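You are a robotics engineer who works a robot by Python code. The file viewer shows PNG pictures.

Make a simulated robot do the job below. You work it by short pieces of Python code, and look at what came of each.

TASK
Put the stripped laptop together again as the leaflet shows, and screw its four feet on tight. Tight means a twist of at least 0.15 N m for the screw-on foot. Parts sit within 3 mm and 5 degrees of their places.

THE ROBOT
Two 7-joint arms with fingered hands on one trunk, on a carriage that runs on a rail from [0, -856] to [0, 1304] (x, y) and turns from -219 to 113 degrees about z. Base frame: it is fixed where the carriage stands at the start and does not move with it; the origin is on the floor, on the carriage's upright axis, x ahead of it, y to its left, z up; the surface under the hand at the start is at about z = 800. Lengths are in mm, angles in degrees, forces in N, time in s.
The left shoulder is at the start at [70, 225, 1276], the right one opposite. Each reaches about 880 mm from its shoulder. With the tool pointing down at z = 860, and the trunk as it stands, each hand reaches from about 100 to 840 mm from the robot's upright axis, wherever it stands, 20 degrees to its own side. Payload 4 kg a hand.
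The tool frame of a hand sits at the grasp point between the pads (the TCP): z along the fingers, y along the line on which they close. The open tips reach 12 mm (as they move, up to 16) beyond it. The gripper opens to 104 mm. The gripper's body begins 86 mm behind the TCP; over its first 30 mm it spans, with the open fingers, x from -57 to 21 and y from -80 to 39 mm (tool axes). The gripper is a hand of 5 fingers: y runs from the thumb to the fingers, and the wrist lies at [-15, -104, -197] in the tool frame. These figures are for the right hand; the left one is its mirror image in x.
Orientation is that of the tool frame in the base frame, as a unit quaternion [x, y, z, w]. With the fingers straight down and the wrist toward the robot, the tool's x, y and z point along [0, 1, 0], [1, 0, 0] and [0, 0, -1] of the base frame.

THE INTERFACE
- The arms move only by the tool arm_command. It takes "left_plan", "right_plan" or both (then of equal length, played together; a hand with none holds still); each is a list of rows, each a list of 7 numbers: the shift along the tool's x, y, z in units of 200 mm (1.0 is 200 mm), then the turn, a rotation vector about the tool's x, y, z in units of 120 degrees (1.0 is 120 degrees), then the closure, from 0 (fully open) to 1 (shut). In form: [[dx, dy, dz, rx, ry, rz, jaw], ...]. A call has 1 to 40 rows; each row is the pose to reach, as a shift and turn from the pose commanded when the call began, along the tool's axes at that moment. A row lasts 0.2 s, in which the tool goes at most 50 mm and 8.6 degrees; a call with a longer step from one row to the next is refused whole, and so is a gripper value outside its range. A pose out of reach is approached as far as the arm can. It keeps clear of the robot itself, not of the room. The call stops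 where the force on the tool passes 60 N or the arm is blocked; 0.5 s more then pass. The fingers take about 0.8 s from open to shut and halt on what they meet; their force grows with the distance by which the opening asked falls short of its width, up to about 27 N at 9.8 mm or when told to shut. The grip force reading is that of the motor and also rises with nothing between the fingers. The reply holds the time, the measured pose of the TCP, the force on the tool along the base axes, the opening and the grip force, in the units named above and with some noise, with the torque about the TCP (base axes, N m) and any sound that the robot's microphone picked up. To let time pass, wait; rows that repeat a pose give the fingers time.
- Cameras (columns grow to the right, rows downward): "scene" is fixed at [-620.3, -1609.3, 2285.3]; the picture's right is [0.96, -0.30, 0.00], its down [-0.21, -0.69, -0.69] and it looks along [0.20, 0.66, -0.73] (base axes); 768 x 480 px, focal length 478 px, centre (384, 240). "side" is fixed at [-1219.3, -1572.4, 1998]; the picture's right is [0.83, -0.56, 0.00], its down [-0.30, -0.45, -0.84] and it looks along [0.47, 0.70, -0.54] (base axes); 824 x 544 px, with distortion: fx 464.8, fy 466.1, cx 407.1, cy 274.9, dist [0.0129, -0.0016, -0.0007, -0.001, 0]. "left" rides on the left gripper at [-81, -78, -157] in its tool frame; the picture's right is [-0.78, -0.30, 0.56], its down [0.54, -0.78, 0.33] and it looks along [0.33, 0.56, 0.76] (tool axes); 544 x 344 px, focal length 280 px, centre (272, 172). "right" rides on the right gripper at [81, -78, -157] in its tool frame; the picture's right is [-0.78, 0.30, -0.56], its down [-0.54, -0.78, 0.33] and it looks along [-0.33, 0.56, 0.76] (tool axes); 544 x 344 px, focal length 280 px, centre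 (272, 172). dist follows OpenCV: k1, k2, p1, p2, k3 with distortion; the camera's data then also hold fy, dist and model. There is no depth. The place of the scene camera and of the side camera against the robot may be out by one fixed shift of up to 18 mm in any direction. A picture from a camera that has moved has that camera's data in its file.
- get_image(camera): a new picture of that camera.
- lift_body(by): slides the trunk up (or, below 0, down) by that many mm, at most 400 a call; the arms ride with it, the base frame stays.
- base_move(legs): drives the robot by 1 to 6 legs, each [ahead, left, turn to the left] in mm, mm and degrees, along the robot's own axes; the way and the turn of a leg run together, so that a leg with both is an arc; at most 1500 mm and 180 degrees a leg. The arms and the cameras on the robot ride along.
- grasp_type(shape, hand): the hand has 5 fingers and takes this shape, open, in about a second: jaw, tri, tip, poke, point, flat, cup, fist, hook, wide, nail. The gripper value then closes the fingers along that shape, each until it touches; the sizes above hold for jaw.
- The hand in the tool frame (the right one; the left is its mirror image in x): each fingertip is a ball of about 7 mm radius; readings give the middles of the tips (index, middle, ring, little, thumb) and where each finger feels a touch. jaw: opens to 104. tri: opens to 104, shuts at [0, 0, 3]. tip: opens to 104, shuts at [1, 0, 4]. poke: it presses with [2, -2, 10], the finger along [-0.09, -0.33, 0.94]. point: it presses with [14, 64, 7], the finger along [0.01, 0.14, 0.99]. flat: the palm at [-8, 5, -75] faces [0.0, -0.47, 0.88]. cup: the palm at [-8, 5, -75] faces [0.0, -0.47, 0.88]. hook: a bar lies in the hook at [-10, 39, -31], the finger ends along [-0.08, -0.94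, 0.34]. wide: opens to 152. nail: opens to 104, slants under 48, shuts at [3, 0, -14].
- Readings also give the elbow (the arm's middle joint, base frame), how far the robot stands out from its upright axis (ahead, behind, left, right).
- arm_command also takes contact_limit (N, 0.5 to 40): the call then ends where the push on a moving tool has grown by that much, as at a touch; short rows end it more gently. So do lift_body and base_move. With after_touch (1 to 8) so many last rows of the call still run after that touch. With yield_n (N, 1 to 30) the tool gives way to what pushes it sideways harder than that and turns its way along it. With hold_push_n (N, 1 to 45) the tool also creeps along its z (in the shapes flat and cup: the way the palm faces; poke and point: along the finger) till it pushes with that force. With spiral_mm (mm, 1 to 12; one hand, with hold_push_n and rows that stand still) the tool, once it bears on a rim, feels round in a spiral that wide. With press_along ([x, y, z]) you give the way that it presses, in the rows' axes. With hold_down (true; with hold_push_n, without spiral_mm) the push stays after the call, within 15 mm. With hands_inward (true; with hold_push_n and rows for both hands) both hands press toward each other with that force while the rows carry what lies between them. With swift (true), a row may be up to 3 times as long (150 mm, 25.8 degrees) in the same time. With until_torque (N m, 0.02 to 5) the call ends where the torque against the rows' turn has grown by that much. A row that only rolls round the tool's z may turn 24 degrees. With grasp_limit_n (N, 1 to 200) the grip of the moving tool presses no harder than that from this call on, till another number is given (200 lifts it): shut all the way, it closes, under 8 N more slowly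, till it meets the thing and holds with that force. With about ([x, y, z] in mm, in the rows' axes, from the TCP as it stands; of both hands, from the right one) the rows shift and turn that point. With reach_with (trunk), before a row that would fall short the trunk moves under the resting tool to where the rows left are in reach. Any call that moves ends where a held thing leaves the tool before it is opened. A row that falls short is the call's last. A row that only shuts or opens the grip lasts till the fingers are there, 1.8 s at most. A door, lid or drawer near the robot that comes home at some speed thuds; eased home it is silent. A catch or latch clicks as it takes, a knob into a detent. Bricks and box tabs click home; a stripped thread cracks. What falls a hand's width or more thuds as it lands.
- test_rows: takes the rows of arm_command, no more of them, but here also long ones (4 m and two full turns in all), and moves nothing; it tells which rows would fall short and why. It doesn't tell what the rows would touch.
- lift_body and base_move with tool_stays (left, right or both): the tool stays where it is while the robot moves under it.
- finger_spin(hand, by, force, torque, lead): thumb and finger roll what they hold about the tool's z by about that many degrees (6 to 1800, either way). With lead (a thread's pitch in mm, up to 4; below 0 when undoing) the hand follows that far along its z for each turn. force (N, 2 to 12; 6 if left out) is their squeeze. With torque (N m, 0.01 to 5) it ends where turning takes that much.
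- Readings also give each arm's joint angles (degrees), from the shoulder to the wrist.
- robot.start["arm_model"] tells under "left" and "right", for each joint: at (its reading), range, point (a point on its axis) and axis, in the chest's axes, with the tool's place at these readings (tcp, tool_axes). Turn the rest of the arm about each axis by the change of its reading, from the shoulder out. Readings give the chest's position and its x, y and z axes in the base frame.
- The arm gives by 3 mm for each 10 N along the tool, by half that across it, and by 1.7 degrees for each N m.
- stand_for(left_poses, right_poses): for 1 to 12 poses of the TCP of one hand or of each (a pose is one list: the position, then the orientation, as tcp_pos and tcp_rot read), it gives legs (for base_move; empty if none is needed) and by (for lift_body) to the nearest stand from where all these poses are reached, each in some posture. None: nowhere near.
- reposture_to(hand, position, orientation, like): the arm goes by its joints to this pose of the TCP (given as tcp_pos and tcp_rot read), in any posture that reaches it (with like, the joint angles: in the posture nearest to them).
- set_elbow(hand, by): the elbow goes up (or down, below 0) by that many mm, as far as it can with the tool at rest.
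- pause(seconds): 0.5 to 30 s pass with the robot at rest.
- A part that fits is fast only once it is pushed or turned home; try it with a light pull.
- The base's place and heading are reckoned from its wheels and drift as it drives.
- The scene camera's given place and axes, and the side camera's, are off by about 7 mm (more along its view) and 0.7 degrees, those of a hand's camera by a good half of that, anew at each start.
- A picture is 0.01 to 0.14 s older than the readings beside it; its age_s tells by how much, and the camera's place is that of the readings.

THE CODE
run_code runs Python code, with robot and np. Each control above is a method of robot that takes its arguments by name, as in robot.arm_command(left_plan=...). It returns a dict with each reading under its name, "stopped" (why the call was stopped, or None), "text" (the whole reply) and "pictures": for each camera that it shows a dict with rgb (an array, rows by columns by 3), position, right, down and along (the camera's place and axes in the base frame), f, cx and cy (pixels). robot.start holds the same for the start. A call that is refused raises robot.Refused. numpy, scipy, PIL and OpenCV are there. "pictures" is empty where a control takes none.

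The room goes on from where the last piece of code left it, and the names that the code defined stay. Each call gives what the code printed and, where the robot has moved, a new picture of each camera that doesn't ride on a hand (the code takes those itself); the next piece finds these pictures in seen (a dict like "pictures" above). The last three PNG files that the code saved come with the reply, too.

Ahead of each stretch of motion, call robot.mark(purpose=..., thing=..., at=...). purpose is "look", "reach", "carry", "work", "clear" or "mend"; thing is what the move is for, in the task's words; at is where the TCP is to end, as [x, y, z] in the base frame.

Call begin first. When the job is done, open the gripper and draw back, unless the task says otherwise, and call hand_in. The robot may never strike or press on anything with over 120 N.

Request:
begin()

```text
The code runs in /workdir/runs/start0.
clock: 0.0
left_tcp_pos: [563.8, -92.0, 1139.8]
left_tcp_rot: [0.707, 0.708, 0.0, 0.0]
left_wrist_force: [0.4, 0.0, -0.3]
left_torque: [0.0, 0.02, -0.03]
left_finger_gap: 103.4
left_grasp_force: 0.1
left_shape: jaw
left_fingertips: [[-6.3, 58.3, 3.7], [10.7, 59.0, 4.2], [27.8, 60.4, 0.2], [43.4, 57.2, -18.6], [-0.4, -58.6, 2.4]]
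left_joint angles: [84.1, 3.5, -72.8, 89.7, 46.3, -100.0, 75.5]
left_elbow: [408.8, 227.9, 1247.2]
right_tcp_pos: [316.7, -430.3, 1087.7]
right_tcp_rot: [0.707, 0.707, 0.0, 0.0]
right_wrist_force: [-0.4, 0.4, -0.2]
right_torque: [0.0, 0.03, 0.01]
right_finger_gap: 103.2
right_grasp_force: 0.1
right_shape: jaw
right_fingertips: [[6.5, 58.4, 2.8], [-10.6, 58.6, 3.8], [-28.2, 58.9, -0.4], [-42.6, 57.0, -18.5], [-0.3, -58.6, 2.7]]
right_joint angles: [16.0, 143.2, -54.5, 140.3, 45.6, -2.6, 72.2]
right_elbow: [7.6, -440.9, 1534.1]
trunk travel left (down, up): [-771.0, 169.0]
robot x, y, heading: [1.1, -0.7, -0.1]
stands out: [640.0, 228.0, 1524.0, 1076.0]
chest position: [-0.7, 0.1, 1275.8]
chest axes: [[1.0, 0.0, 0.0], [0.0, 1.0, 0.0], [0.0, 0.0, 1.0]]
at 0 s; pictures: scene, side
```

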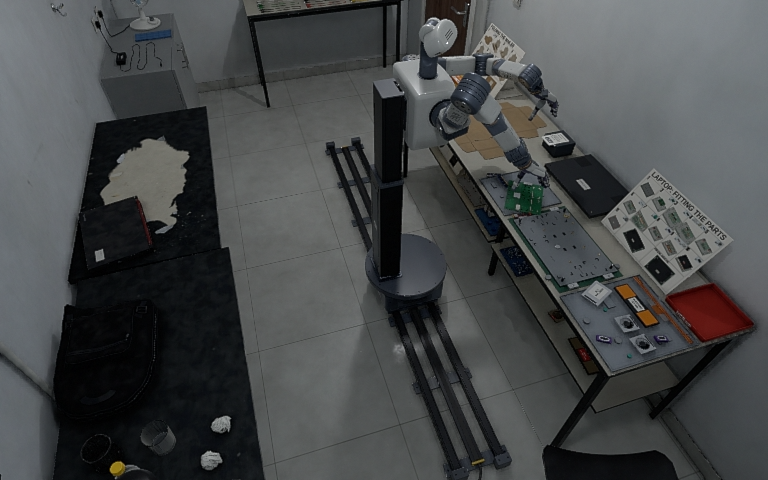

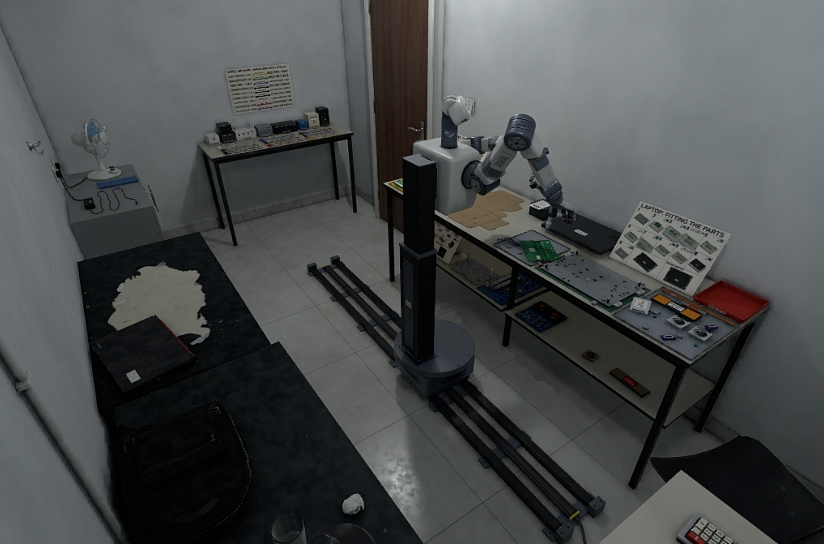

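```python
import numpy as np, cv2, json
from PIL import Image
print(robot.start.keys())
print(json.dumps(robot.start['arm_model'])[:3000])
P={}
for c in ['scene','side','left','right']:
    r=robot.get_image(camera=c)
    p=r['pictures'][c]; P[c]=p
    print(c,{k:v for k,v in p.items() if k!='rgb'})
def up(im,box,s):
    x0,y0,x1,y1=box
    return cv2.resize(im[y0:y1,x0:x1],None,fx=s,fy=s,interpolation=cv2.INTER_CUBIC)
Image.fromarray(up(P['scene']['rgb'],(460,120,768,390),4)).save('a.png')
Image.fromarray(up(P['left']['rgb'],(0,0,544,344),2)).save('b.png')
Image.fromarray(up(P['right']['rgb'],(0,0,544,344),2)).save('c.png')
```

```text
dict_keys(['stopped', 'text', 'clock', 'left_tcp_pos', 'left_tcp_rot', 'left_wrist_force', 'left_torque', 'left_finger_gap', 'left_grasp_force', 'left_shape', 'left_fingertips', 'left_joint angles', 'left_elbow', 'right_tcp_pos', 'right_tcp_rot', 'right_wrist_force', 'right_torque', 'right_finger_gap', 'right_grasp_force', 'right_shape', 'right_fingertips', 'right_joint angles', 'right_elbow', 'trunk travel left (down, up)', 'robot x, y, heading', 'stands out', 'chest position', 'chest axes', 'pictures', 'arm_model'])
{"left": {"at": [84.09, 3.47, -72.8, 89.66, 46.29, -100.02, 75.47], "range": [[-66.0, 170.0], [-23.0, 147.0], [-147.0, 147.0], [2.0, 144.0], [-164.0, 164.0], [-115.0, 115.0], [-172.0, 172.0]], "point": [[70.0, 155.0, 0.0], [70.0, 225.0, 0.0], [171.2, 231.2, -10.5], [409.3, 226.5, -29.2], [438.7, 130.2, -1.8], [459.2, -77.2, 60.8], [492.2, -77.2, 16.8]], "axis": [[0.0, -1.0, 0.0], [0.103, 0.0, 0.9947], [-0.9929, -0.0605, 0.1028], [-0.0806, -0.2952, -0.952], [-0.0938, 0.9531, -0.2876], [-0.773, -0.2518, -0.5823], [-0.6015, -0.0008, 0.7988]], "slides": [false, false, false, false, false, false, false], "tcp": [563.6, -92.1, -136.5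], "tool_axes": [[-0.0012, 1.0, 0.0001], [1.0, 0.0012, -0.0003], [-0.0003, 0.0001, -1.0]]}, "right": {"at": [16.0, 143.25, -54.45, 140.26, 45.65, -2.57, 72.16], "range": [[-66.0, 170.0], [-23.0, 147.0], [-147.0, 147.0], [2.0, 144.0], [-164.0, 164.0], [-115.0, 115.0], [-172.0, 172.0]], "point": [[70.0, -155.0, 0.0], [70.0, -225.0, 0.0], [47.4, -286.0, 78.6], [8.7, -441.5, 255.7], [79.3, -454.7, 180.0], [212.7, -445.3, 8.4], [245.8, -445.3, -35.5]], "axis": [[0.0, -1.0, 0.0], [-0.9612, 0.0, -0.2757], [-0.2209, -0.5984, 0.7702], [0.6862, 0.4658, 0.5587], [0.613, 0.0433, -0.7889], [0.7598, -0.3063, 0.5735], [0.6026, 0.0006, -0.798]], "slides": [false, false, false, false, false, false, false], "tcp": [317.3, -430.2, -188.8], "tool_axes": [[-0.0004, 1.0, 0.0004], [1.0, 0.0004, 0.001], [0.001, 0.0004, -1.0]]}}
scene {'position': array([ -620.3, -1609.3,  2285.3]), 'right': array([ 0.9554, -0.2954,  0.    ]), 'down': array([-0.2144, -0.6933, -0.688 ]), 'along': array([ 0.2033,  0.6573, -0.7257]), 'f': 478.3, 'cx': 384.0, 'cy': 240.0, 'age_s': 0.036}
side {'position': array([-1219.3, -1572.4,  1998. ]), 'right': array([ 0.8305, -0.5571,  0.    ]), 'down': array([-0.3031, -0.4519, -0.839 ]), 'along': array([ 0.4674,  0.6968, -0.5441]), 'f': 464.8, 'cx': 407.1, 'cy': 274.9, 'fy': 466.1, 'dist': array([ 0.0129, -0.0016, -0.0007, -0.001 ,  0.    ]), 'model': 'radial', 'age_s': 0.037}
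left {'position': array([ 486. , -173.6, 1296.1]), 'right': array([-0.296 , -0.7762, -0.5566]), 'down': array([-0.7774,  0.5343, -0.3319]), 'along': array([ 0.5551,  0.3345, -0.7615]), 'f': 279.5, 'cx': 272.0, 'cy': 172.0, 'age_s': 0.016}
right {'position': array([ 238.7, -348.6, 1244.2]), 'right': array([ 0.2947, -0.7769,  0.5563]), 'down': array([-0.7767, -0.5339, -0.3343]), 'along': array([ 0.5568, -0.3335, -0.7607]), 'f': 279.5, 'cx': 272.0, 'cy': 172.0, 'age_s': 0.016}
at 0 s; pictures: a.png, b.png, c.png
```

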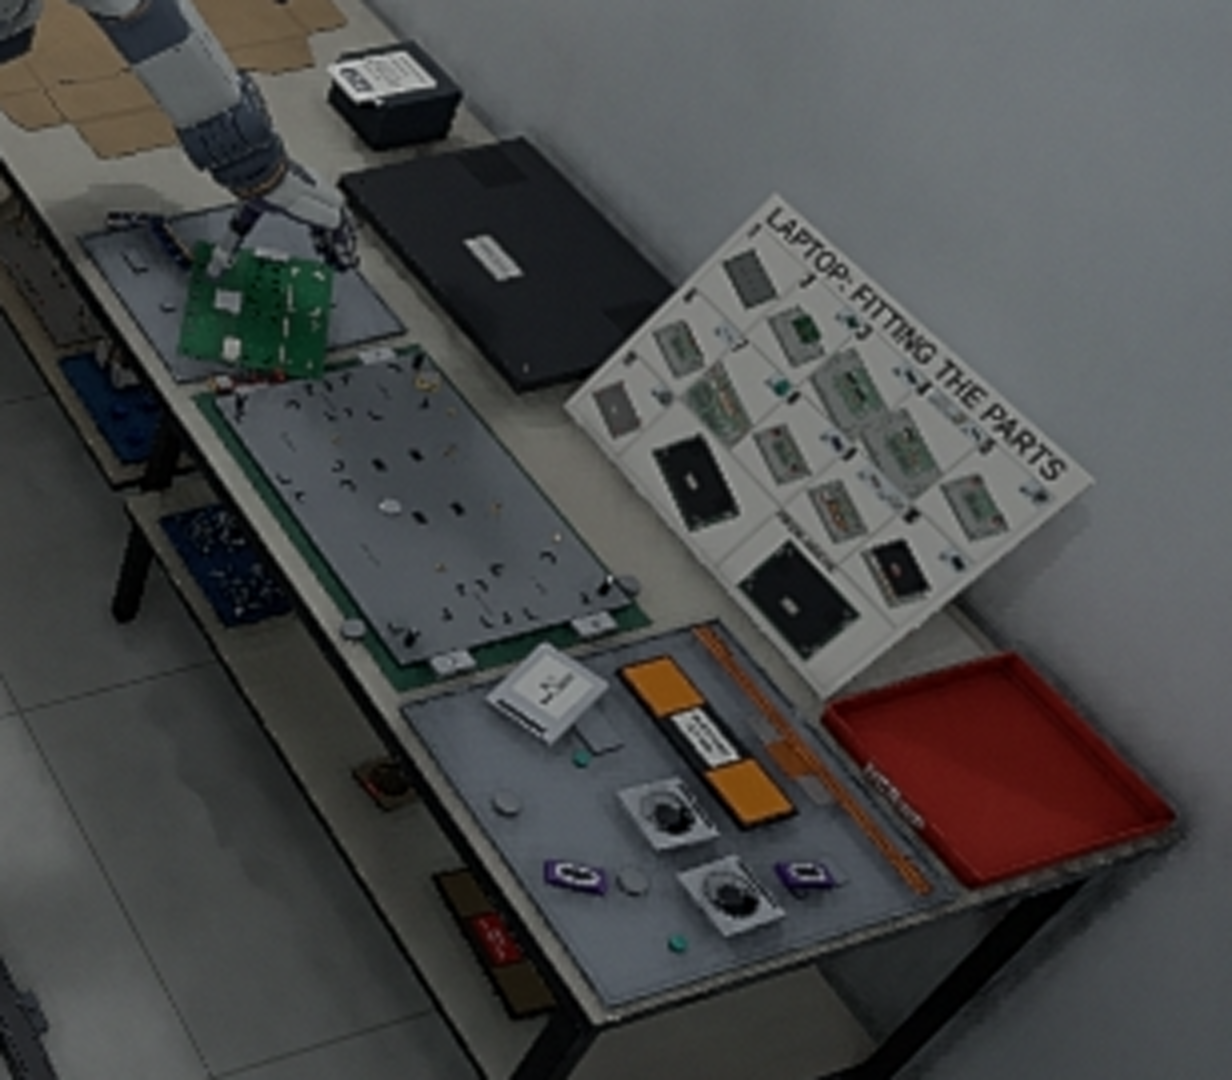

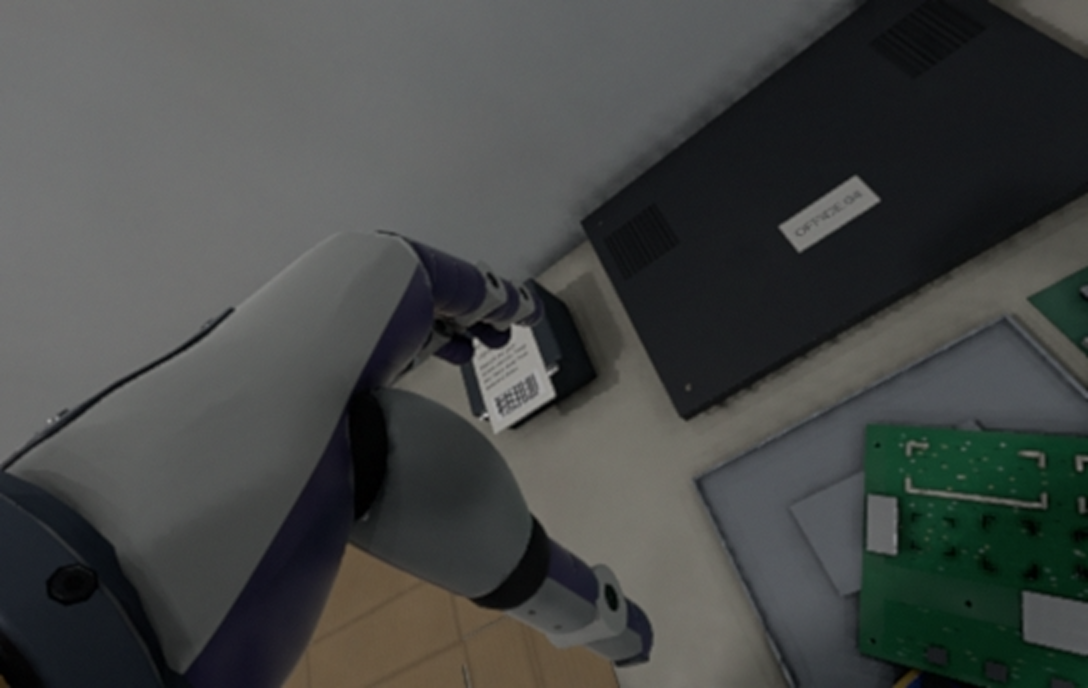

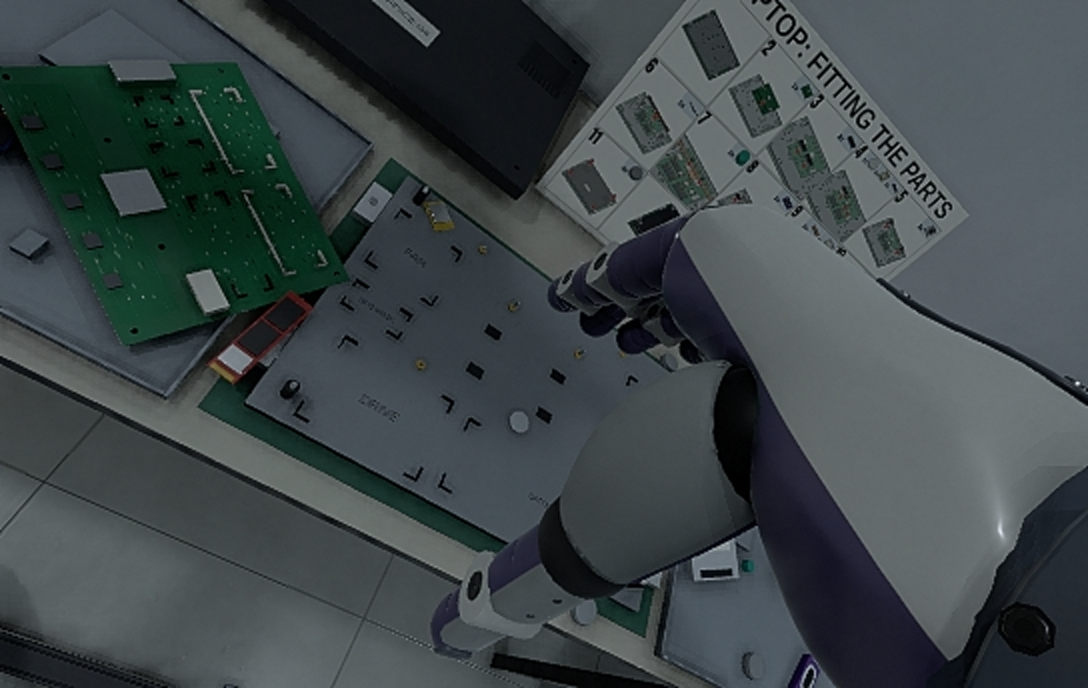

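```python
from scipy.spatial.transform import Rotation as Rot, Slerp
def ray(p,u,v):
    if 'dist' in p:
        K=np.array([[p['f'],0,p['cx']],[0,p['fy'],p['cy']],[0,0,1]])
        x,y=cv2.undistortPoints(np.array([[[u,v]]],float),K,np.array(p['dist']))[0,0]
    else:
        x=(u-p['cx'])/p['f']; y=(v-p['cy'])/p['f']
    d=np.array(p['along'])+x*np.array(p['right'])+y*np.array(p['down'])
    return d/np.linalg.norm(d)
def hit(p,u,v,z):
    d=ray(p,u,v); o=np.array(p['position']); return o+d*(z-o[2])/d[2]
def proj(p,X):
    X=np.asarray(X,float); d=X-np.array(p['position'])
    z=d@np.array(p['along']); x=d@np.array(p['right'])/z; y=d@np.array(p['down'])/z
    if 'dist' in p:
        k1,k2,p1,p2,k3=p['dist']; r2=x*x+y*y; f=1+k1*r2+k2*r2*r2+k3*r2**3
        x,y=x*f+2*p1*x*y+p2*(r2+2*x*x), y*f+p1*(r2+2*y*y)+2*p2*x*y
    u=p['cx']+p['f']*x; v=p['cy']+p.get('fy',p['f'])*y
    u=np.where(z>0,u,-1e4)
    return np.stack([u,v],-1)
def tri(obs):
    A=np.zeros((3,3)); b=np.zeros(3)
    for p,u,v in obs:
        d=ray(p,u,v); M=np.eye(3)-np.outer(d,d); A+=M; b+=M@np.array(p['position'])
    X=np.linalg.solve(A,b)
    return X,[np.round(proj(p,X)-[u,v],1).tolist() for p,u,v in obs]
def ortho(p,xr,yr,z,s=2,grid=50,gain=1.0,gamma=1.0):
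    # picture: up = +x, right = -y
    x0,x1=xr; y0,y1=yr
    H=int((x1-x0)*s); W=int((y1-y0)*s)
    xs=x1-np.arange(H)/s; ys=y1-np.arange(W)/s
    X=np.stack([np.repeat(xs[:,None],W,1),np.repeat(ys[None],H,0),np.full((H,W),float(z))],-1)
    uv=proj(p,X).astype(np.float32)
    im=cv2.remap(p['rgb'],uv[...,0],uv[...,1],cv2.INTER_CUBIC)
    im=(255*np.clip(im/255.*gain,0,1)**gamma).astype(np.uint8)
    im=np.ascontiguousarray(im)
    if grid:
        for x in np.arange(np.ceil(x0/grid)*grid,x1+.1,grid):
            r=int(round((x1-x)*s)); cv2.line(im,(0,r),(8,r),(255,255,0),1); cv2.putText(im,str(int(x)),(10,r+4),0,0.4,(255,255,0),1)
            for y in np.arange(np.ceil(y0/grid)*grid,y1+.1,grid):
                c=int(round((y1-y)*s)); cv2.drawMarker(im,(c,r),(255,255,0),cv2.MARKER_CROSS,5,1)
        for y in np.arange(np.ceil(y0/grid)*grid,y1+.1,grid):
            c=int(round((y1-y)*s)); cv2.line(im,(c,0),(c,8),(255,255,0),1); cv2.putText(im,str(int(y)),(c-16,20),0,0.4,(255,255,0),1)
    return im
def save(im,n): Image.fromarray(im).save(n)
def avg(c,n=6):
    ps=[robot.get_image(camera=c)['pictures'][c] for i in range(n)]
    p=dict(ps[-1]); p['rgb']=np.clip(np.mean([q['rgb'].astype(float) for q in ps],0)+.5,0,255).astype(np.uint8)
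    for k in ['position','right','down','along']: p[k]=np.mean([q[k] for q in ps],0)
    return p
S0={c:avg(c,8) for c in ['scene','side','left','right']}
save(ortho(S0['scene'],(250,900),(-1250,150),800,1.1,100,1.5),'a.png')
save(ortho(S0['right'],(250,900),(-1000,0),800,1.5,50,1.7),'b.png')
save(up((255*np.clip(S0['side']['rgb']/255*1.3,0,1)).astype(np.uint8),(480,180,790,380),5),'c.png')
print(robot.get_image(camera='left')['text'])
```

```text
taken
at 0 s; pictures: a.png, b.png, c.png
```

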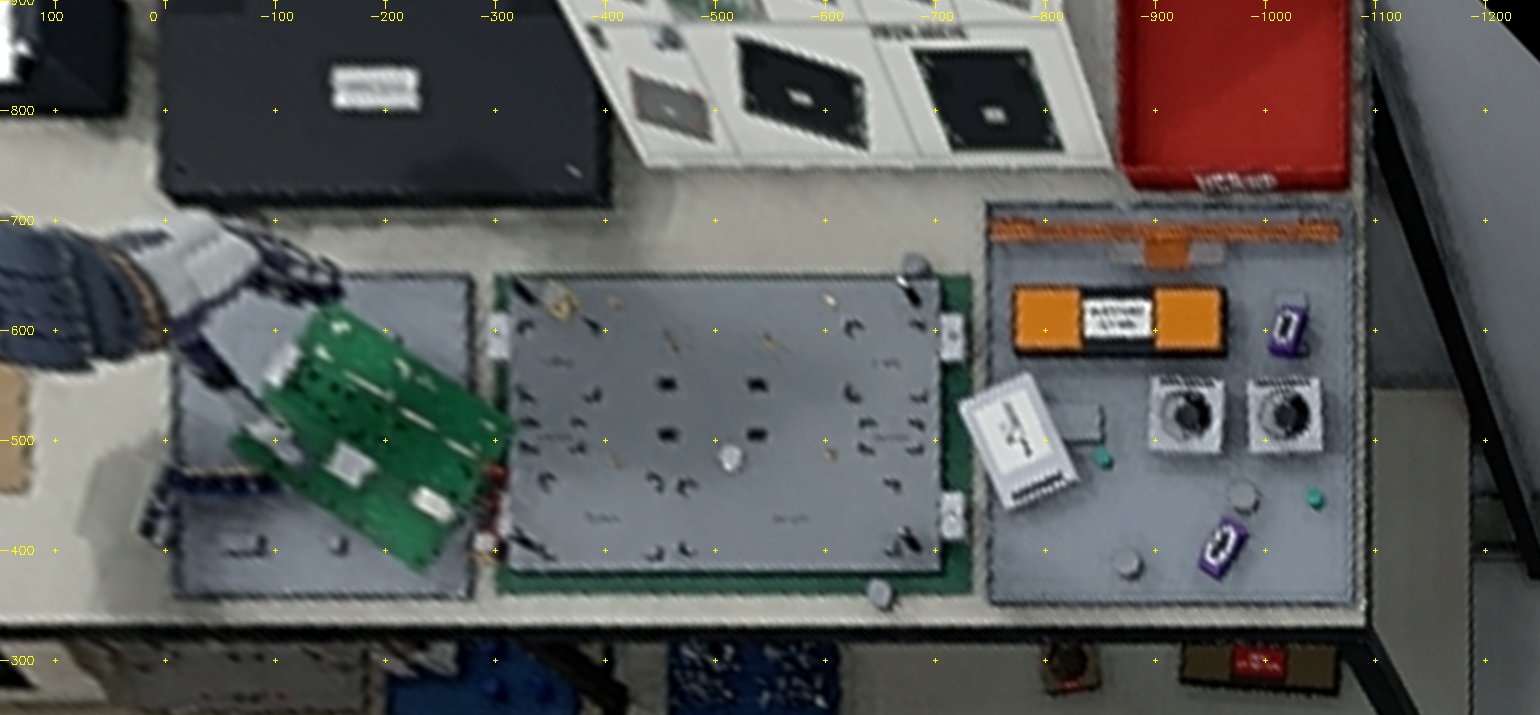

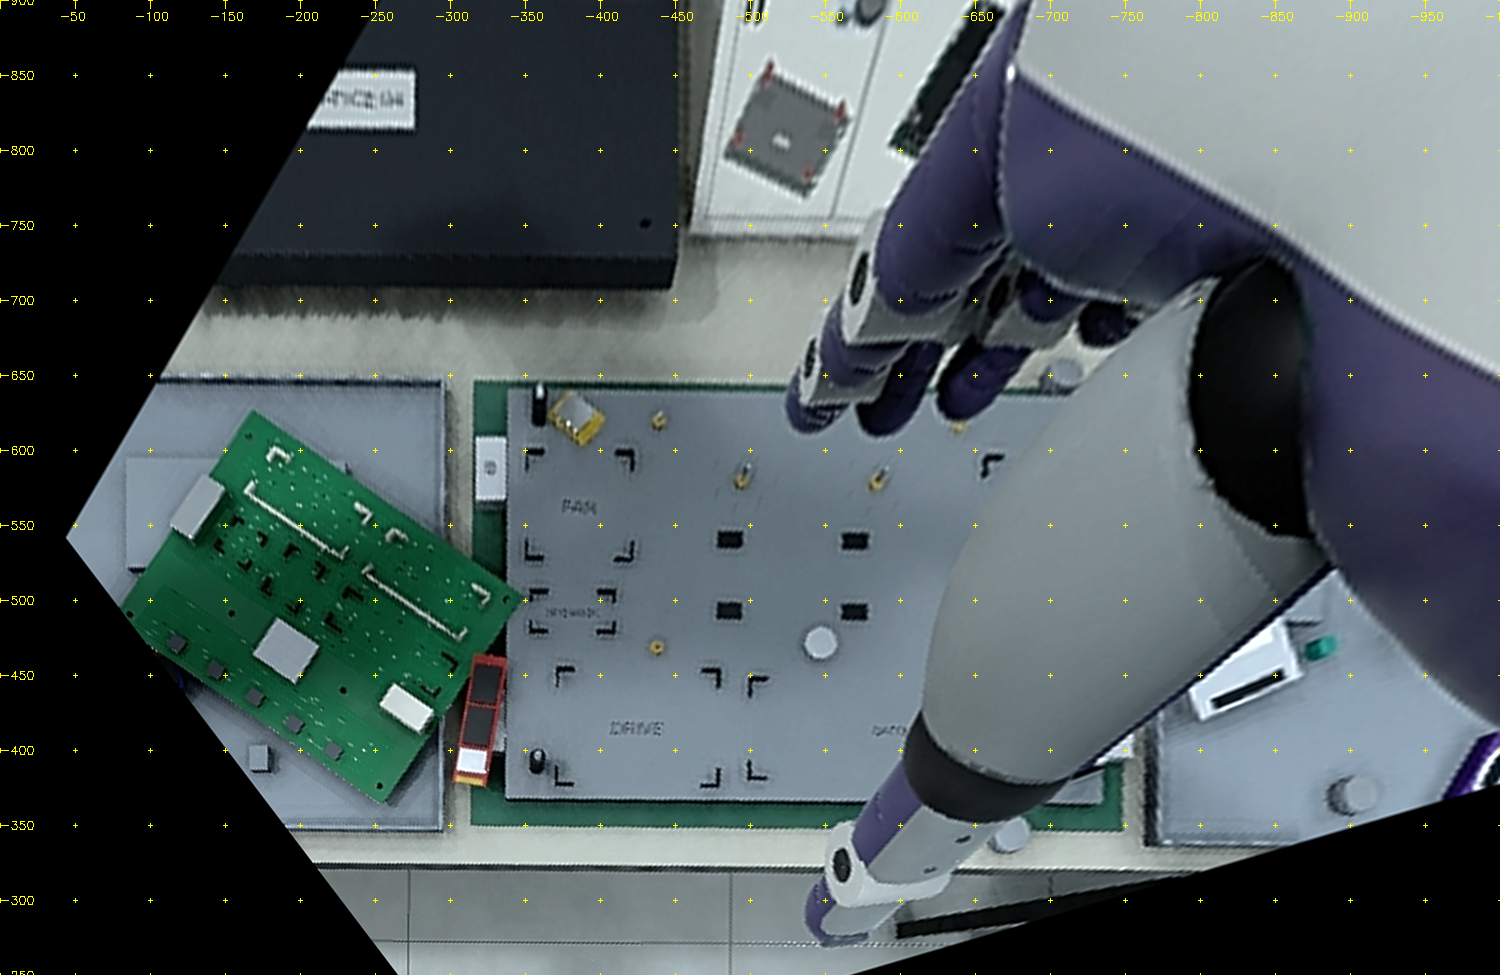

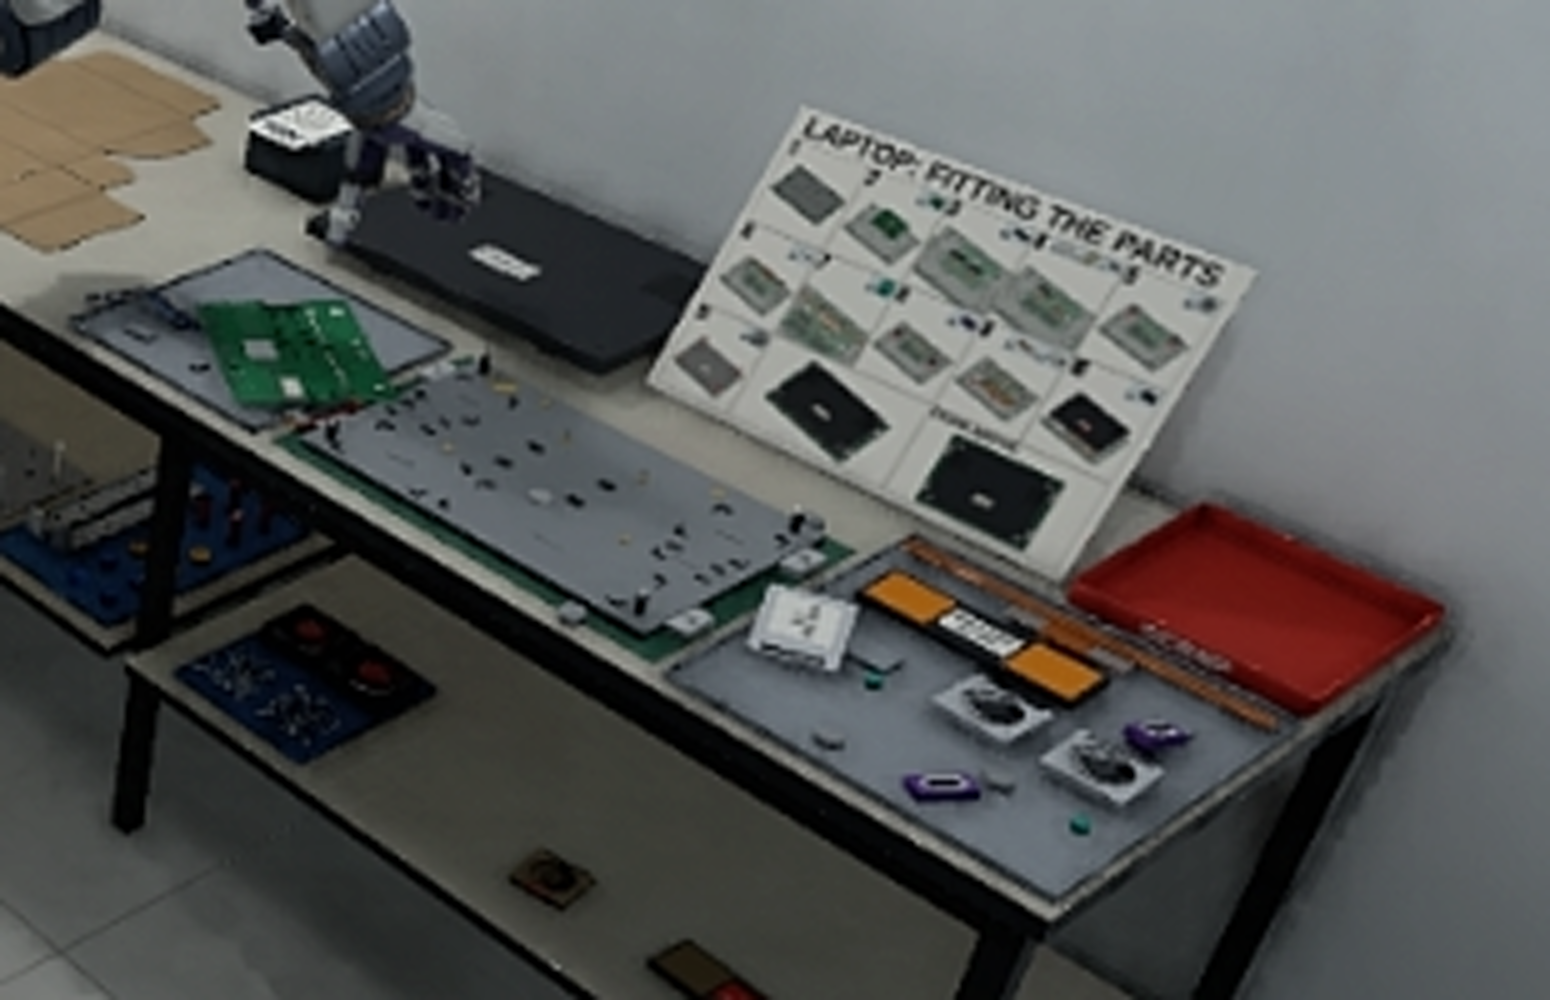

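```python
sc,sd,L,R=[S0[k] for k in ['scene','side','left','right']]
def SC(u,v): return (sc,460+(u+.5)/4-.5,120+(v+.5)/4-.5)
def SD(u,v): return (sd,480+(u+.5)/5-.5,180+(v+.5)/5-.5)
def RR(u,v): return (R,(u+.5)/2-.5,(v+.5)/2-.5)
def LL(u,v): return (L,(u+.5)/2-.5,(v+.5)/2-.5)
np.set_printoptions(precision=2,suppress=True,linewidth=160)
print('leaf TR',tri([SC(1097,482),SD(1258,264),RR(968,215)]))
print('leaf TL',tri([SC(778,193),SD(802,105)]))
print('leaf BL',tri([SC(563,405),SD(646,383),RR(535,188)]))
print('leaf BR',tri([SC(822,700),SD(1068,590)]))
print('board far-left corner hole',tri([LL(878,445),RR(228,69)]))
print('board near-left corner hole',tri([LL(874,640),RR(6,76)]))
print('tray far right corner',tri([LL(1008,316),RR(373,147)]))
print('cover label',tri([LL(880,198),RR(441,32)]))
save(up((255*np.clip(L['rgb']/255*1.5,0,1)).astype(np.uint8),(200,0,544,344),4),'a.png')
save(up((255*np.clip(R['rgb']/255*1.7,0,1)).astype(np.uint8),(0,0,300,280),5),'b.png')
save(up((255*np.clip(R['rgb']/255*1.7,0,1)).astype(np.uint8),(260,0,500,150),6),'c.png')
```

```text
leaf TR (array([ 881.19, -880.17, 1075.38]), [[0.9, 1.3], [-1.6, 0.6], [2.4, -2.1]])
leaf TL (array([ 892.54, -454.54, 1068.89]), [[0.8, 1.4], [-1.0, -1.0]])
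leaf BL (array([ 735.3 , -458.96,  811.16]), [[1.1, 2.3], [-1.8, -1.3], [0.9, -0.9]])
leaf BR (array([ 723.72, -887.89,  821.31]), [[1.9, 3.2], [-2.5, -2.3]])
board far-left corner hole (array([ 579.63, -186.04,  842.65]), [[-0.1, 0.3], [0.3, 0.0]])
board near-left corner hole (array([ 472.24, -112.27,  837.83]), [[-1.4, 3.3], [4.9, 1.1]])
tray far right corner (array([ 620.44, -302.35,  827.19]), [[-0.8, 1.5], [1.3, -0.0]])
cover label (array([ 723.87, -287.8 ,  889.54]), [[1.7, -3.7], [-2.9, -0.1]])
at 0 s; pictures: a.png, b.png, c.png
```

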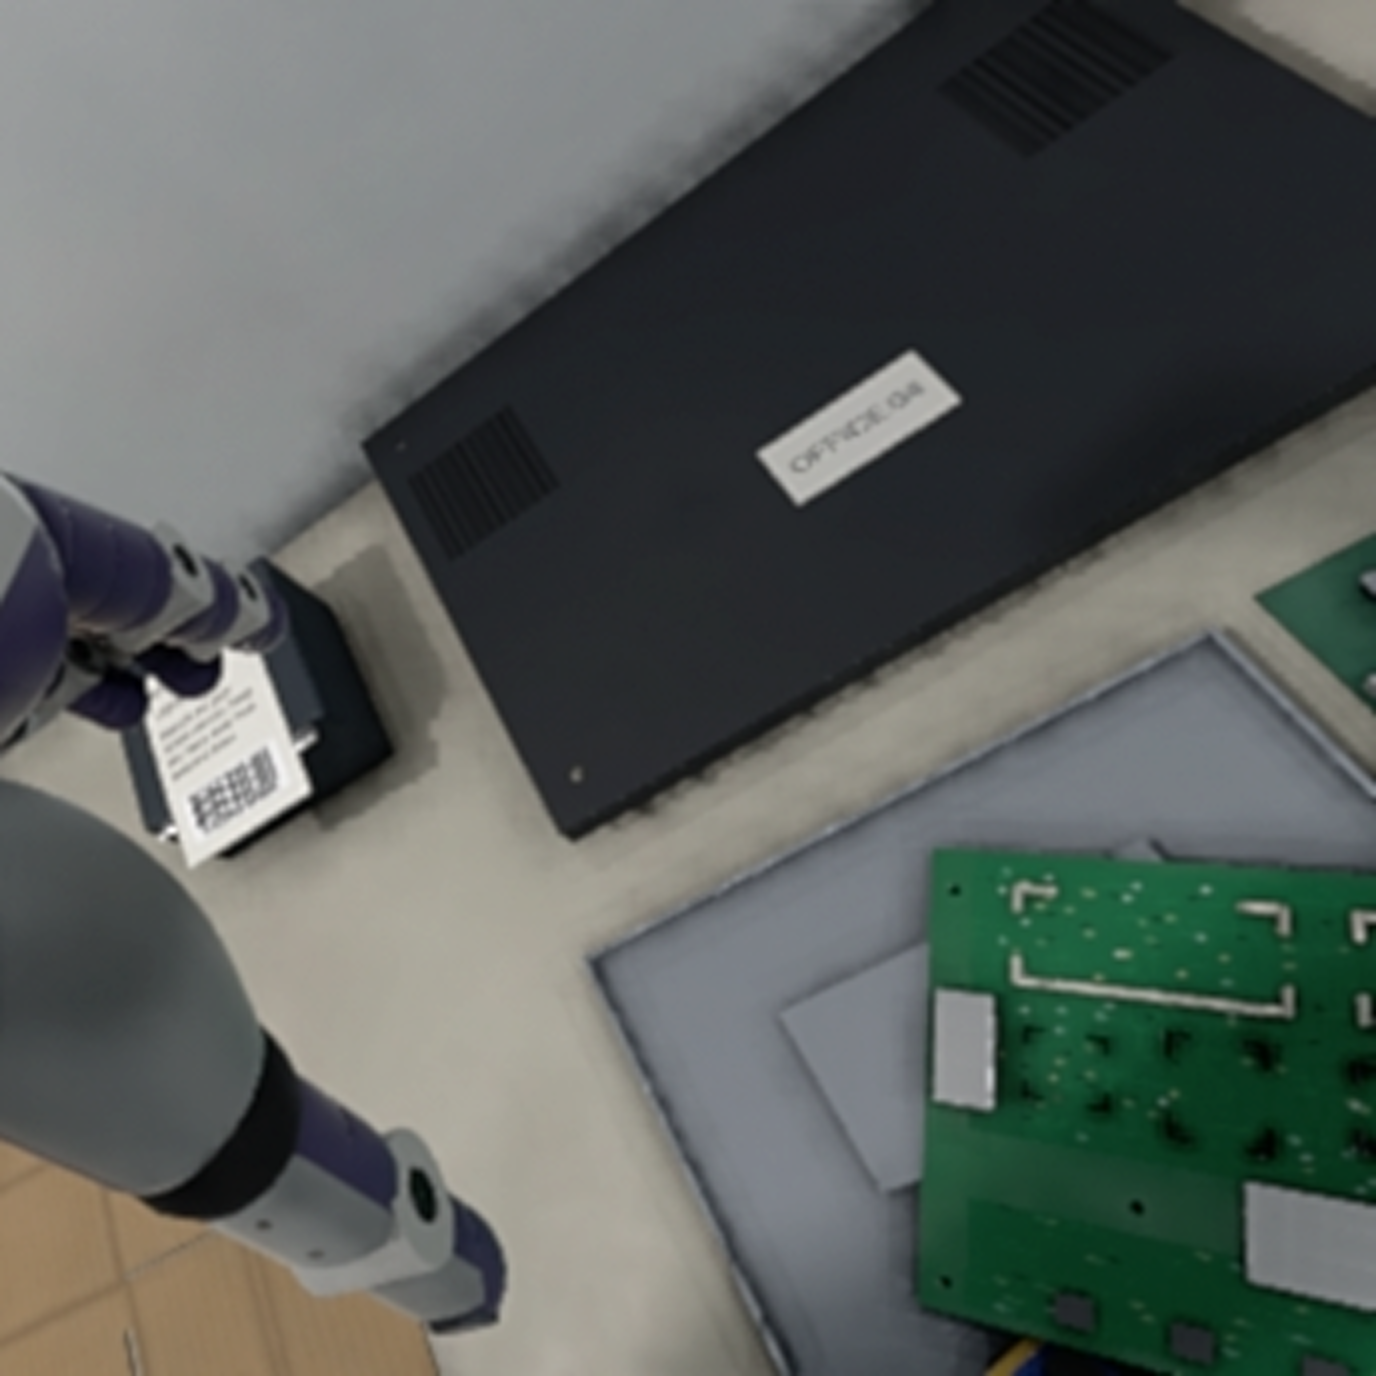

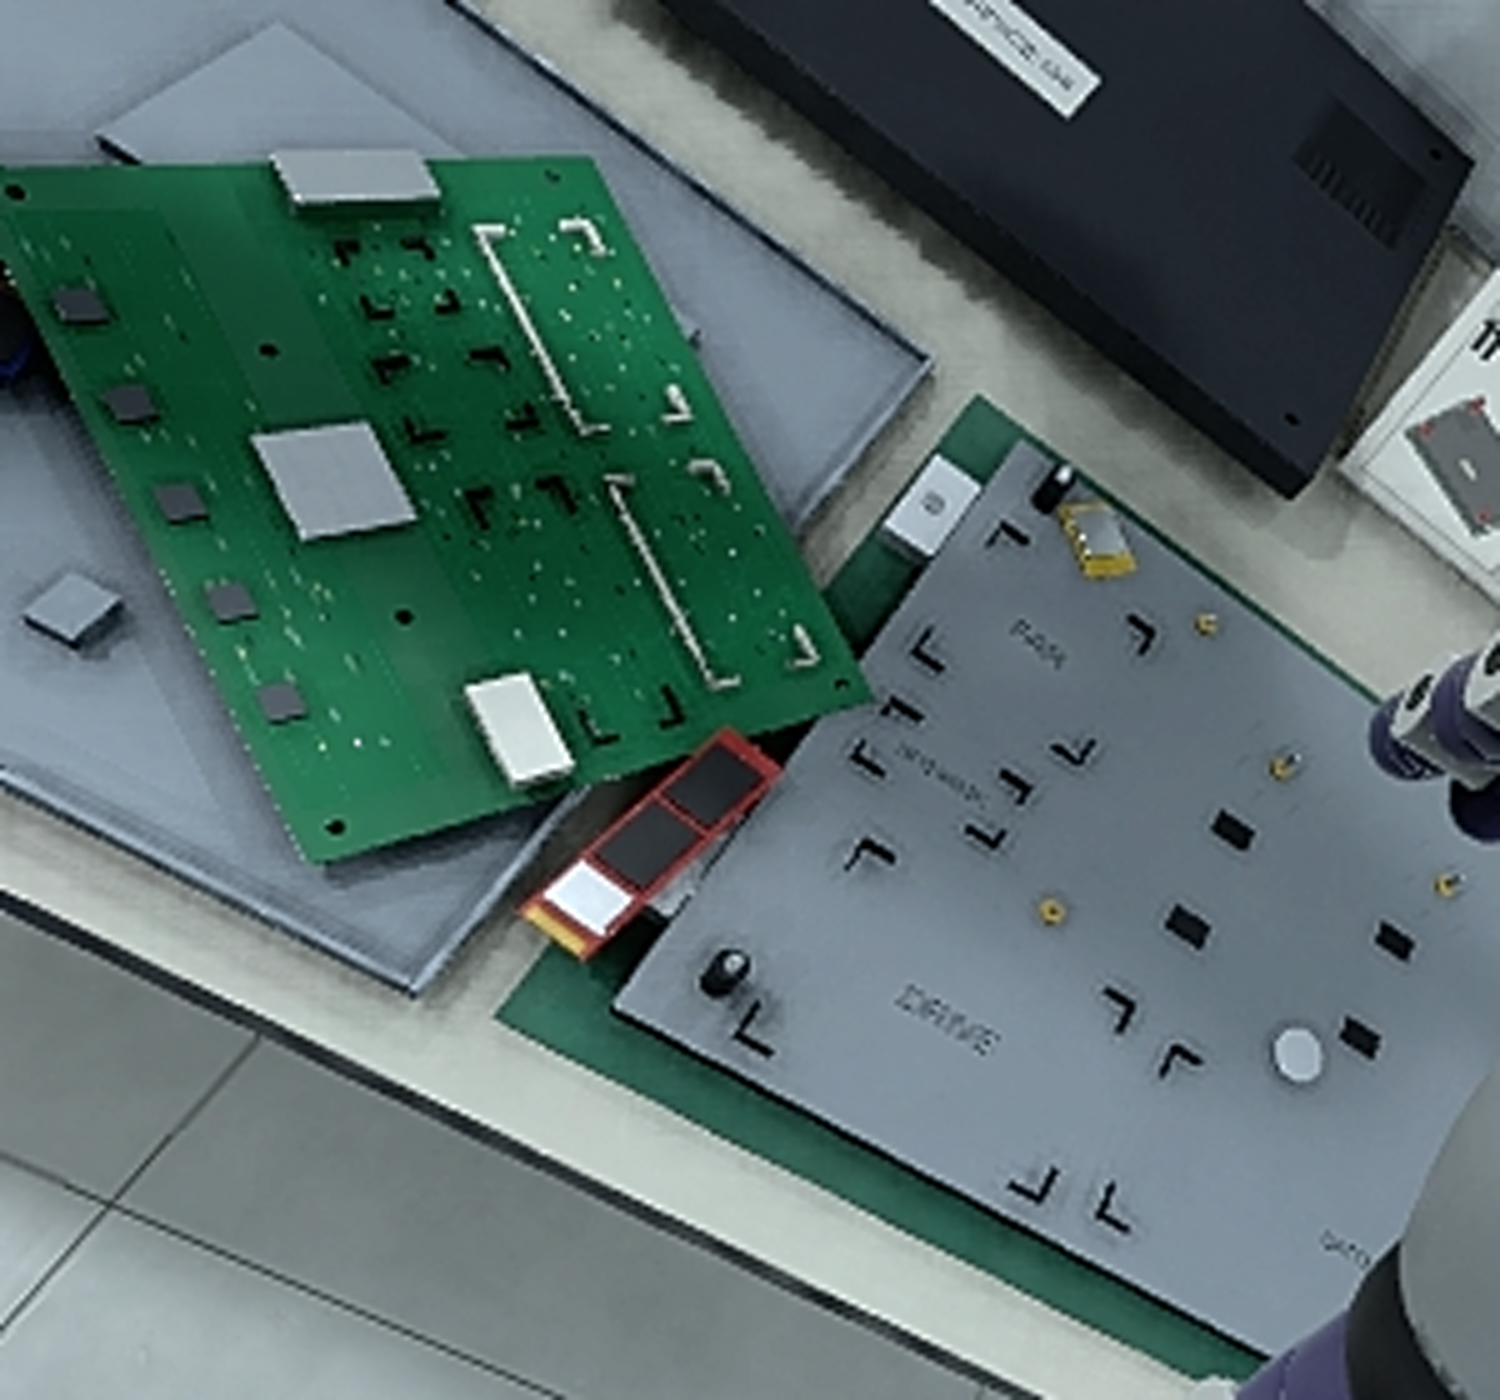

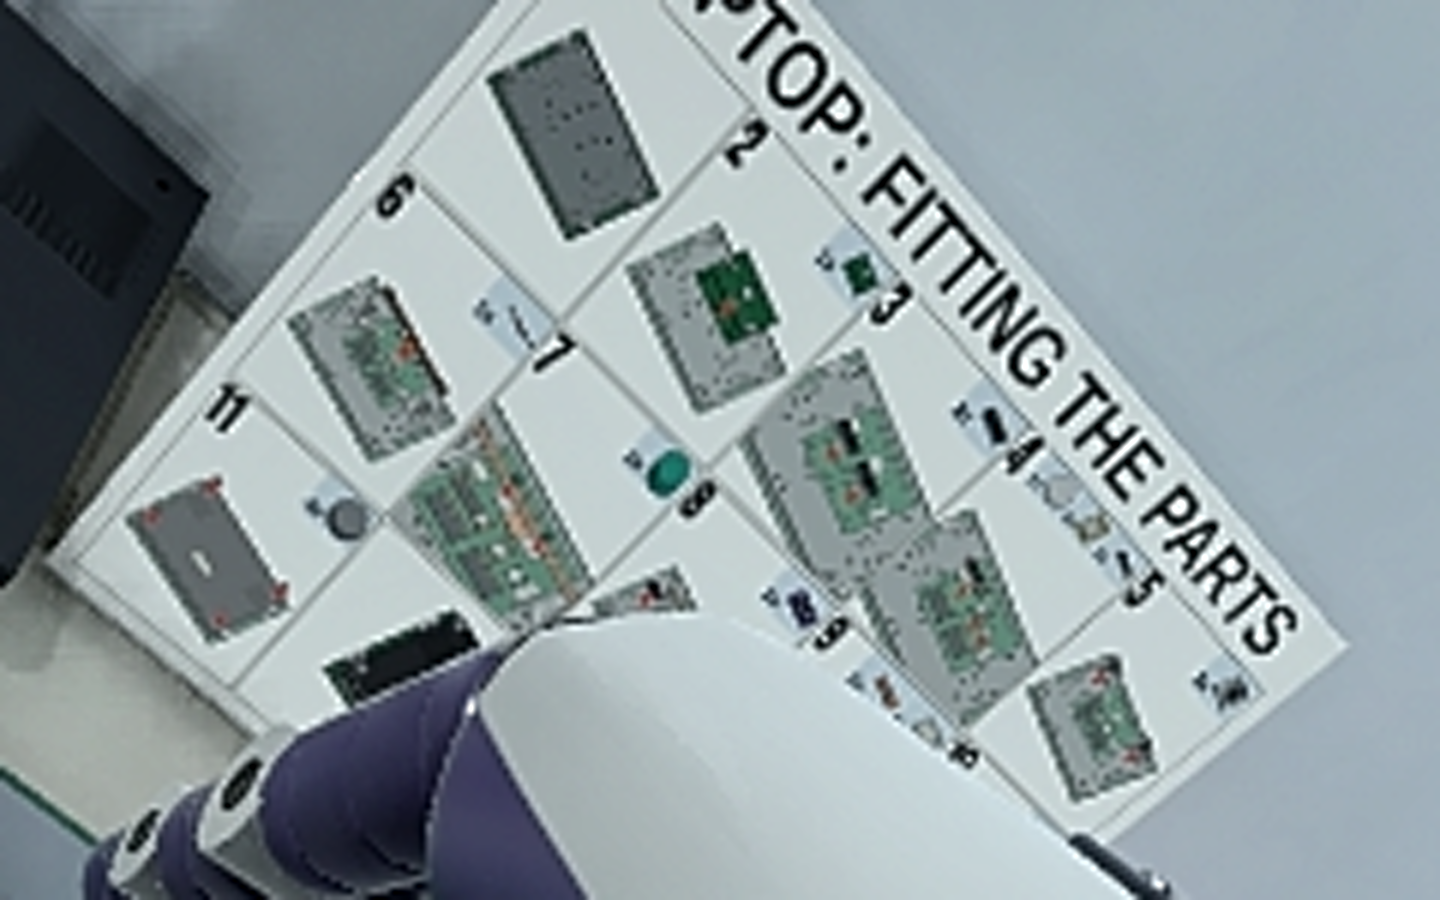

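```python
from scipy.optimize import least_squares
AM=robot.start['arm_model']
ST={'r':robot.start}
def Rq(q): return Rot.from_quat(q).as_matrix()
def Rz(a): return Rot.from_euler('z',a,degrees=True).as_matrix()
def Rx(a): return Rot.from_euler('x',a,degrees=True).as_matrix()
def Ry(a): return Rot.from_euler('y',a,degrees=True).as_matrix()
RD=np.array([[0,1,0],[1,0,0],[0,0,-1.]]).T
def down(yaw=0): return Rz(yaw)@RD
def pose(h,r=None):
    r=r or ST['r']; return np.array(r[h+'_tcp_pos'],float),Rq(r[h+'_tcp_rot'])
def yaw_of(R): return np.degrees(np.arctan2(R[1,1],R[0,1]))
def fk(h,q,full=False):
    m=AM[h]; Rr=np.eye(3); t=np.zeros(3); pts=[]
    for i in range(7):
        a=np.array(m['axis'][i]); a=a/np.linalg.norm(a); p=np.array(m['point'][i])
        pts.append(Rr@p+t)
        Ri=Rot.from_rotvec(a*np.radians(q[i]-m['at'][i])).as_matrix()
        t=t+Rr@(p-Ri@p); Rr=Rr@Ri
    P=Rr@np.array(m['tcp'])+t; Rt=Rr@np.array(m['tool_axes']).T
    return (P,Rt,np.array(pts)) if full else (P,Rt)
def ik(h,P,R,chest,q0=None):
    m=AM[h]; lo,hi=np.array(m['range']).T
    q0=np.array(m['at'] if q0 is None else q0,float)
    def f(q):
        p,r=fk(h,q); return np.r_[p+chest-P,200*Rot.from_matrix(r@R.T).as_rotvec(),0.003*(q-q0)]
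    s=least_squares(f,np.clip(q0,lo+1,hi-1),bounds=(lo,hi)); return s.x,np.linalg.norm(s.fun[:6])
CAM={}
for h in ['left','right']:
    P_,R_=pose(h); p=S0[h]
    C=np.stack([p['right'],p['down'],p['along']],1); U,_,Vt=np.linalg.svd(R_.T@C)
    CAM[h]=(R_.T@(p['position']-P_),U@Vt); print(h,CAM[h])
def Q(R): return Rot.from_matrix(R).as_quat().tolist()
def ps(P,R): return list(map(float,P))+Q(R)
lp=[ps([450,-20,830],down(0)),ps([490,-220,860],down(-30)),ps([540,-540,840],down(-20)),ps([620,-385,830],down(-30))]
rp=[ps([690,-930,830],down(0)),ps([450,-1070,830],down(0)),ps([540,-540,840],down(20)),ps([600,-1040,830],down(-20)),ps([560,-385,830],down(20))]
r=robot.stand_for(left_poses=lp,right_poses=rp); print(r['text'])
```

```text
left (array([ -81.49,  -77.92, -156.3 ]), array([[-0.78,  0.54,  0.33],
       [-0.3 , -0.78,  0.56],
       [ 0.56,  0.33,  0.76]]))
right (array([  81.7,  -78. , -156.5]), array([[-0.78, -0.53, -0.33],
       [ 0.29, -0.78,  0.56],
       [-0.56,  0.33,  0.76]]))
legs: [[0.2, -524.7, 0.0]]
by: -100.0
at 0 s; pictures: scene, side
```

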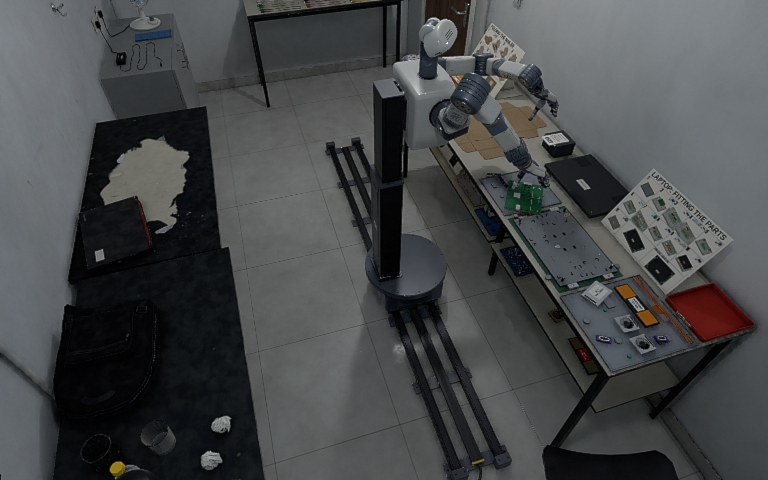

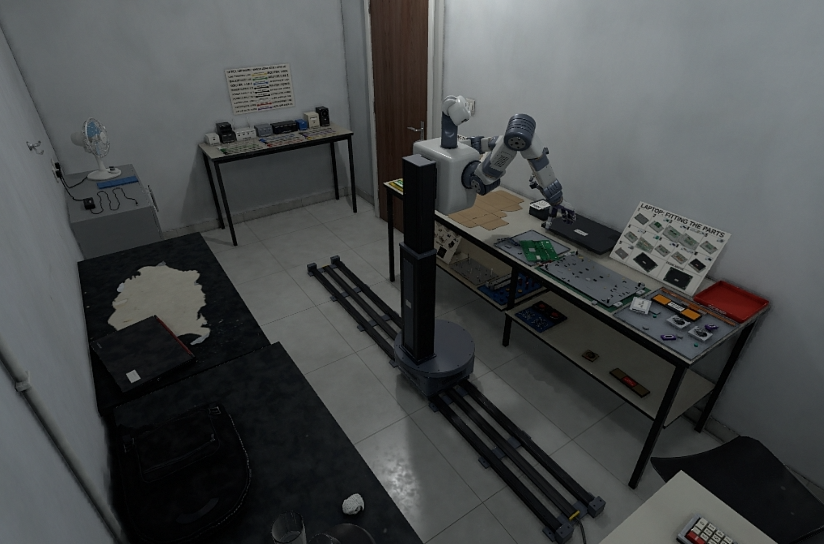

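```python
LOG=[]
def upd(r,show=True):
    ST['r']=r; LOG.append({k:v for k,v in r.items() if k!='pictures'})
    if show: print(r['text'])
    return r
IM={}
def shot(name,c,n=6):
    p=avg(c,n); p['cam']=c; p['name']=name; p['state']={k:v for k,v in ST['r'].items() if k!='pictures'}; IM[name]=p; return p
for c in S0: S0[c]['cam']=c; S0[c]['name']='s0'+c; IM['s0'+c]=S0[c]
def bright(im,g=1.5,gam=1.0): return (255*np.clip(im/255.*g,0,1)**gam).astype(np.uint8)
def show(p,fn,s=2.5,g=1.5,box=(0,0,544,344),gam=1.0): save(up(bright(p['rgb'],g,gam),box,s),fn)
robot.mark(purpose='reach',thing='laptop case',at=[317,-970,988])
upd(robot.base_move(legs=[[0,-540,0]]),False)
shot('l1','left'); shot('r1','right')
upd(robot.lift_body(by=-100))
shot('l2','left'); shot('r2','right')
show(IM['l2'],'a.png'); show(IM['r2'],'b.png'); show(IM['r1'],'c.png')
```

```text
clock: 5.4
left_tcp_pos: [565.2, -629.9, 1039.4]
left_tcp_rot: [0.706, 0.708, 0.0, 0.0]
left_wrist_force: [-1.3, -0.7, 0.4]
left_torque: [0.03, -0.02, 0.06]
left_finger_gap: 103.4
left_grasp_force: 0.1
left_shape: jaw
left_fingertips: [[-6.3, 58.3, 3.7], [10.7, 59.0, 4.2], [27.8, 60.4, 0.2], [43.4, 57.2, -18.6], [-0.4, -58.6, 2.4]]
left_joint angles: [84.1, 3.4, -72.7, 89.6, 46.3, -100.1, 75.4]
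left_elbow: [408.6, -312.1, 1143.5]
right_tcp_pos: [319.6, -967.9, 989.0]
right_tcp_rot: [0.706, 0.708, 0.0, 0.001]
right_wrist_force: [-0.2, -1.0, -0.1]
right_torque: [0.02, -0.01, 0.03]
right_finger_gap: 103.2
right_grasp_force: 0.0
right_shape: jaw
right_fingertips: [[6.5, 58.4, 2.8], [-10.6, 58.6, 3.8], [-28.2, 58.9, -0.4], [-42.6, 57.0, -18.5], [-0.3, -58.6, 2.7]]
right_joint angles: [16.0, 143.4, -54.3, 140.2, 49.5, -2.5, 68.5]
right_elbow: [7.1, -978.2, 1429.3]
trunk travel left (down, up): [-671.0, 269.0]
robot x, y, heading: [1.9, -538.1, 0.1]
stands out: [640.0, 228.0, 2063.0, 537.0]
chest position: [1.3, -539.0, 1176.1]
chest axes: [[1.0, 0.0029, 0.0002], [-0.0029, 1.0, -0.0003], [-0.0002, 0.0003, 1.0]]
at 5 s; pictures: scene, side, a.png, b.png, c.png
```

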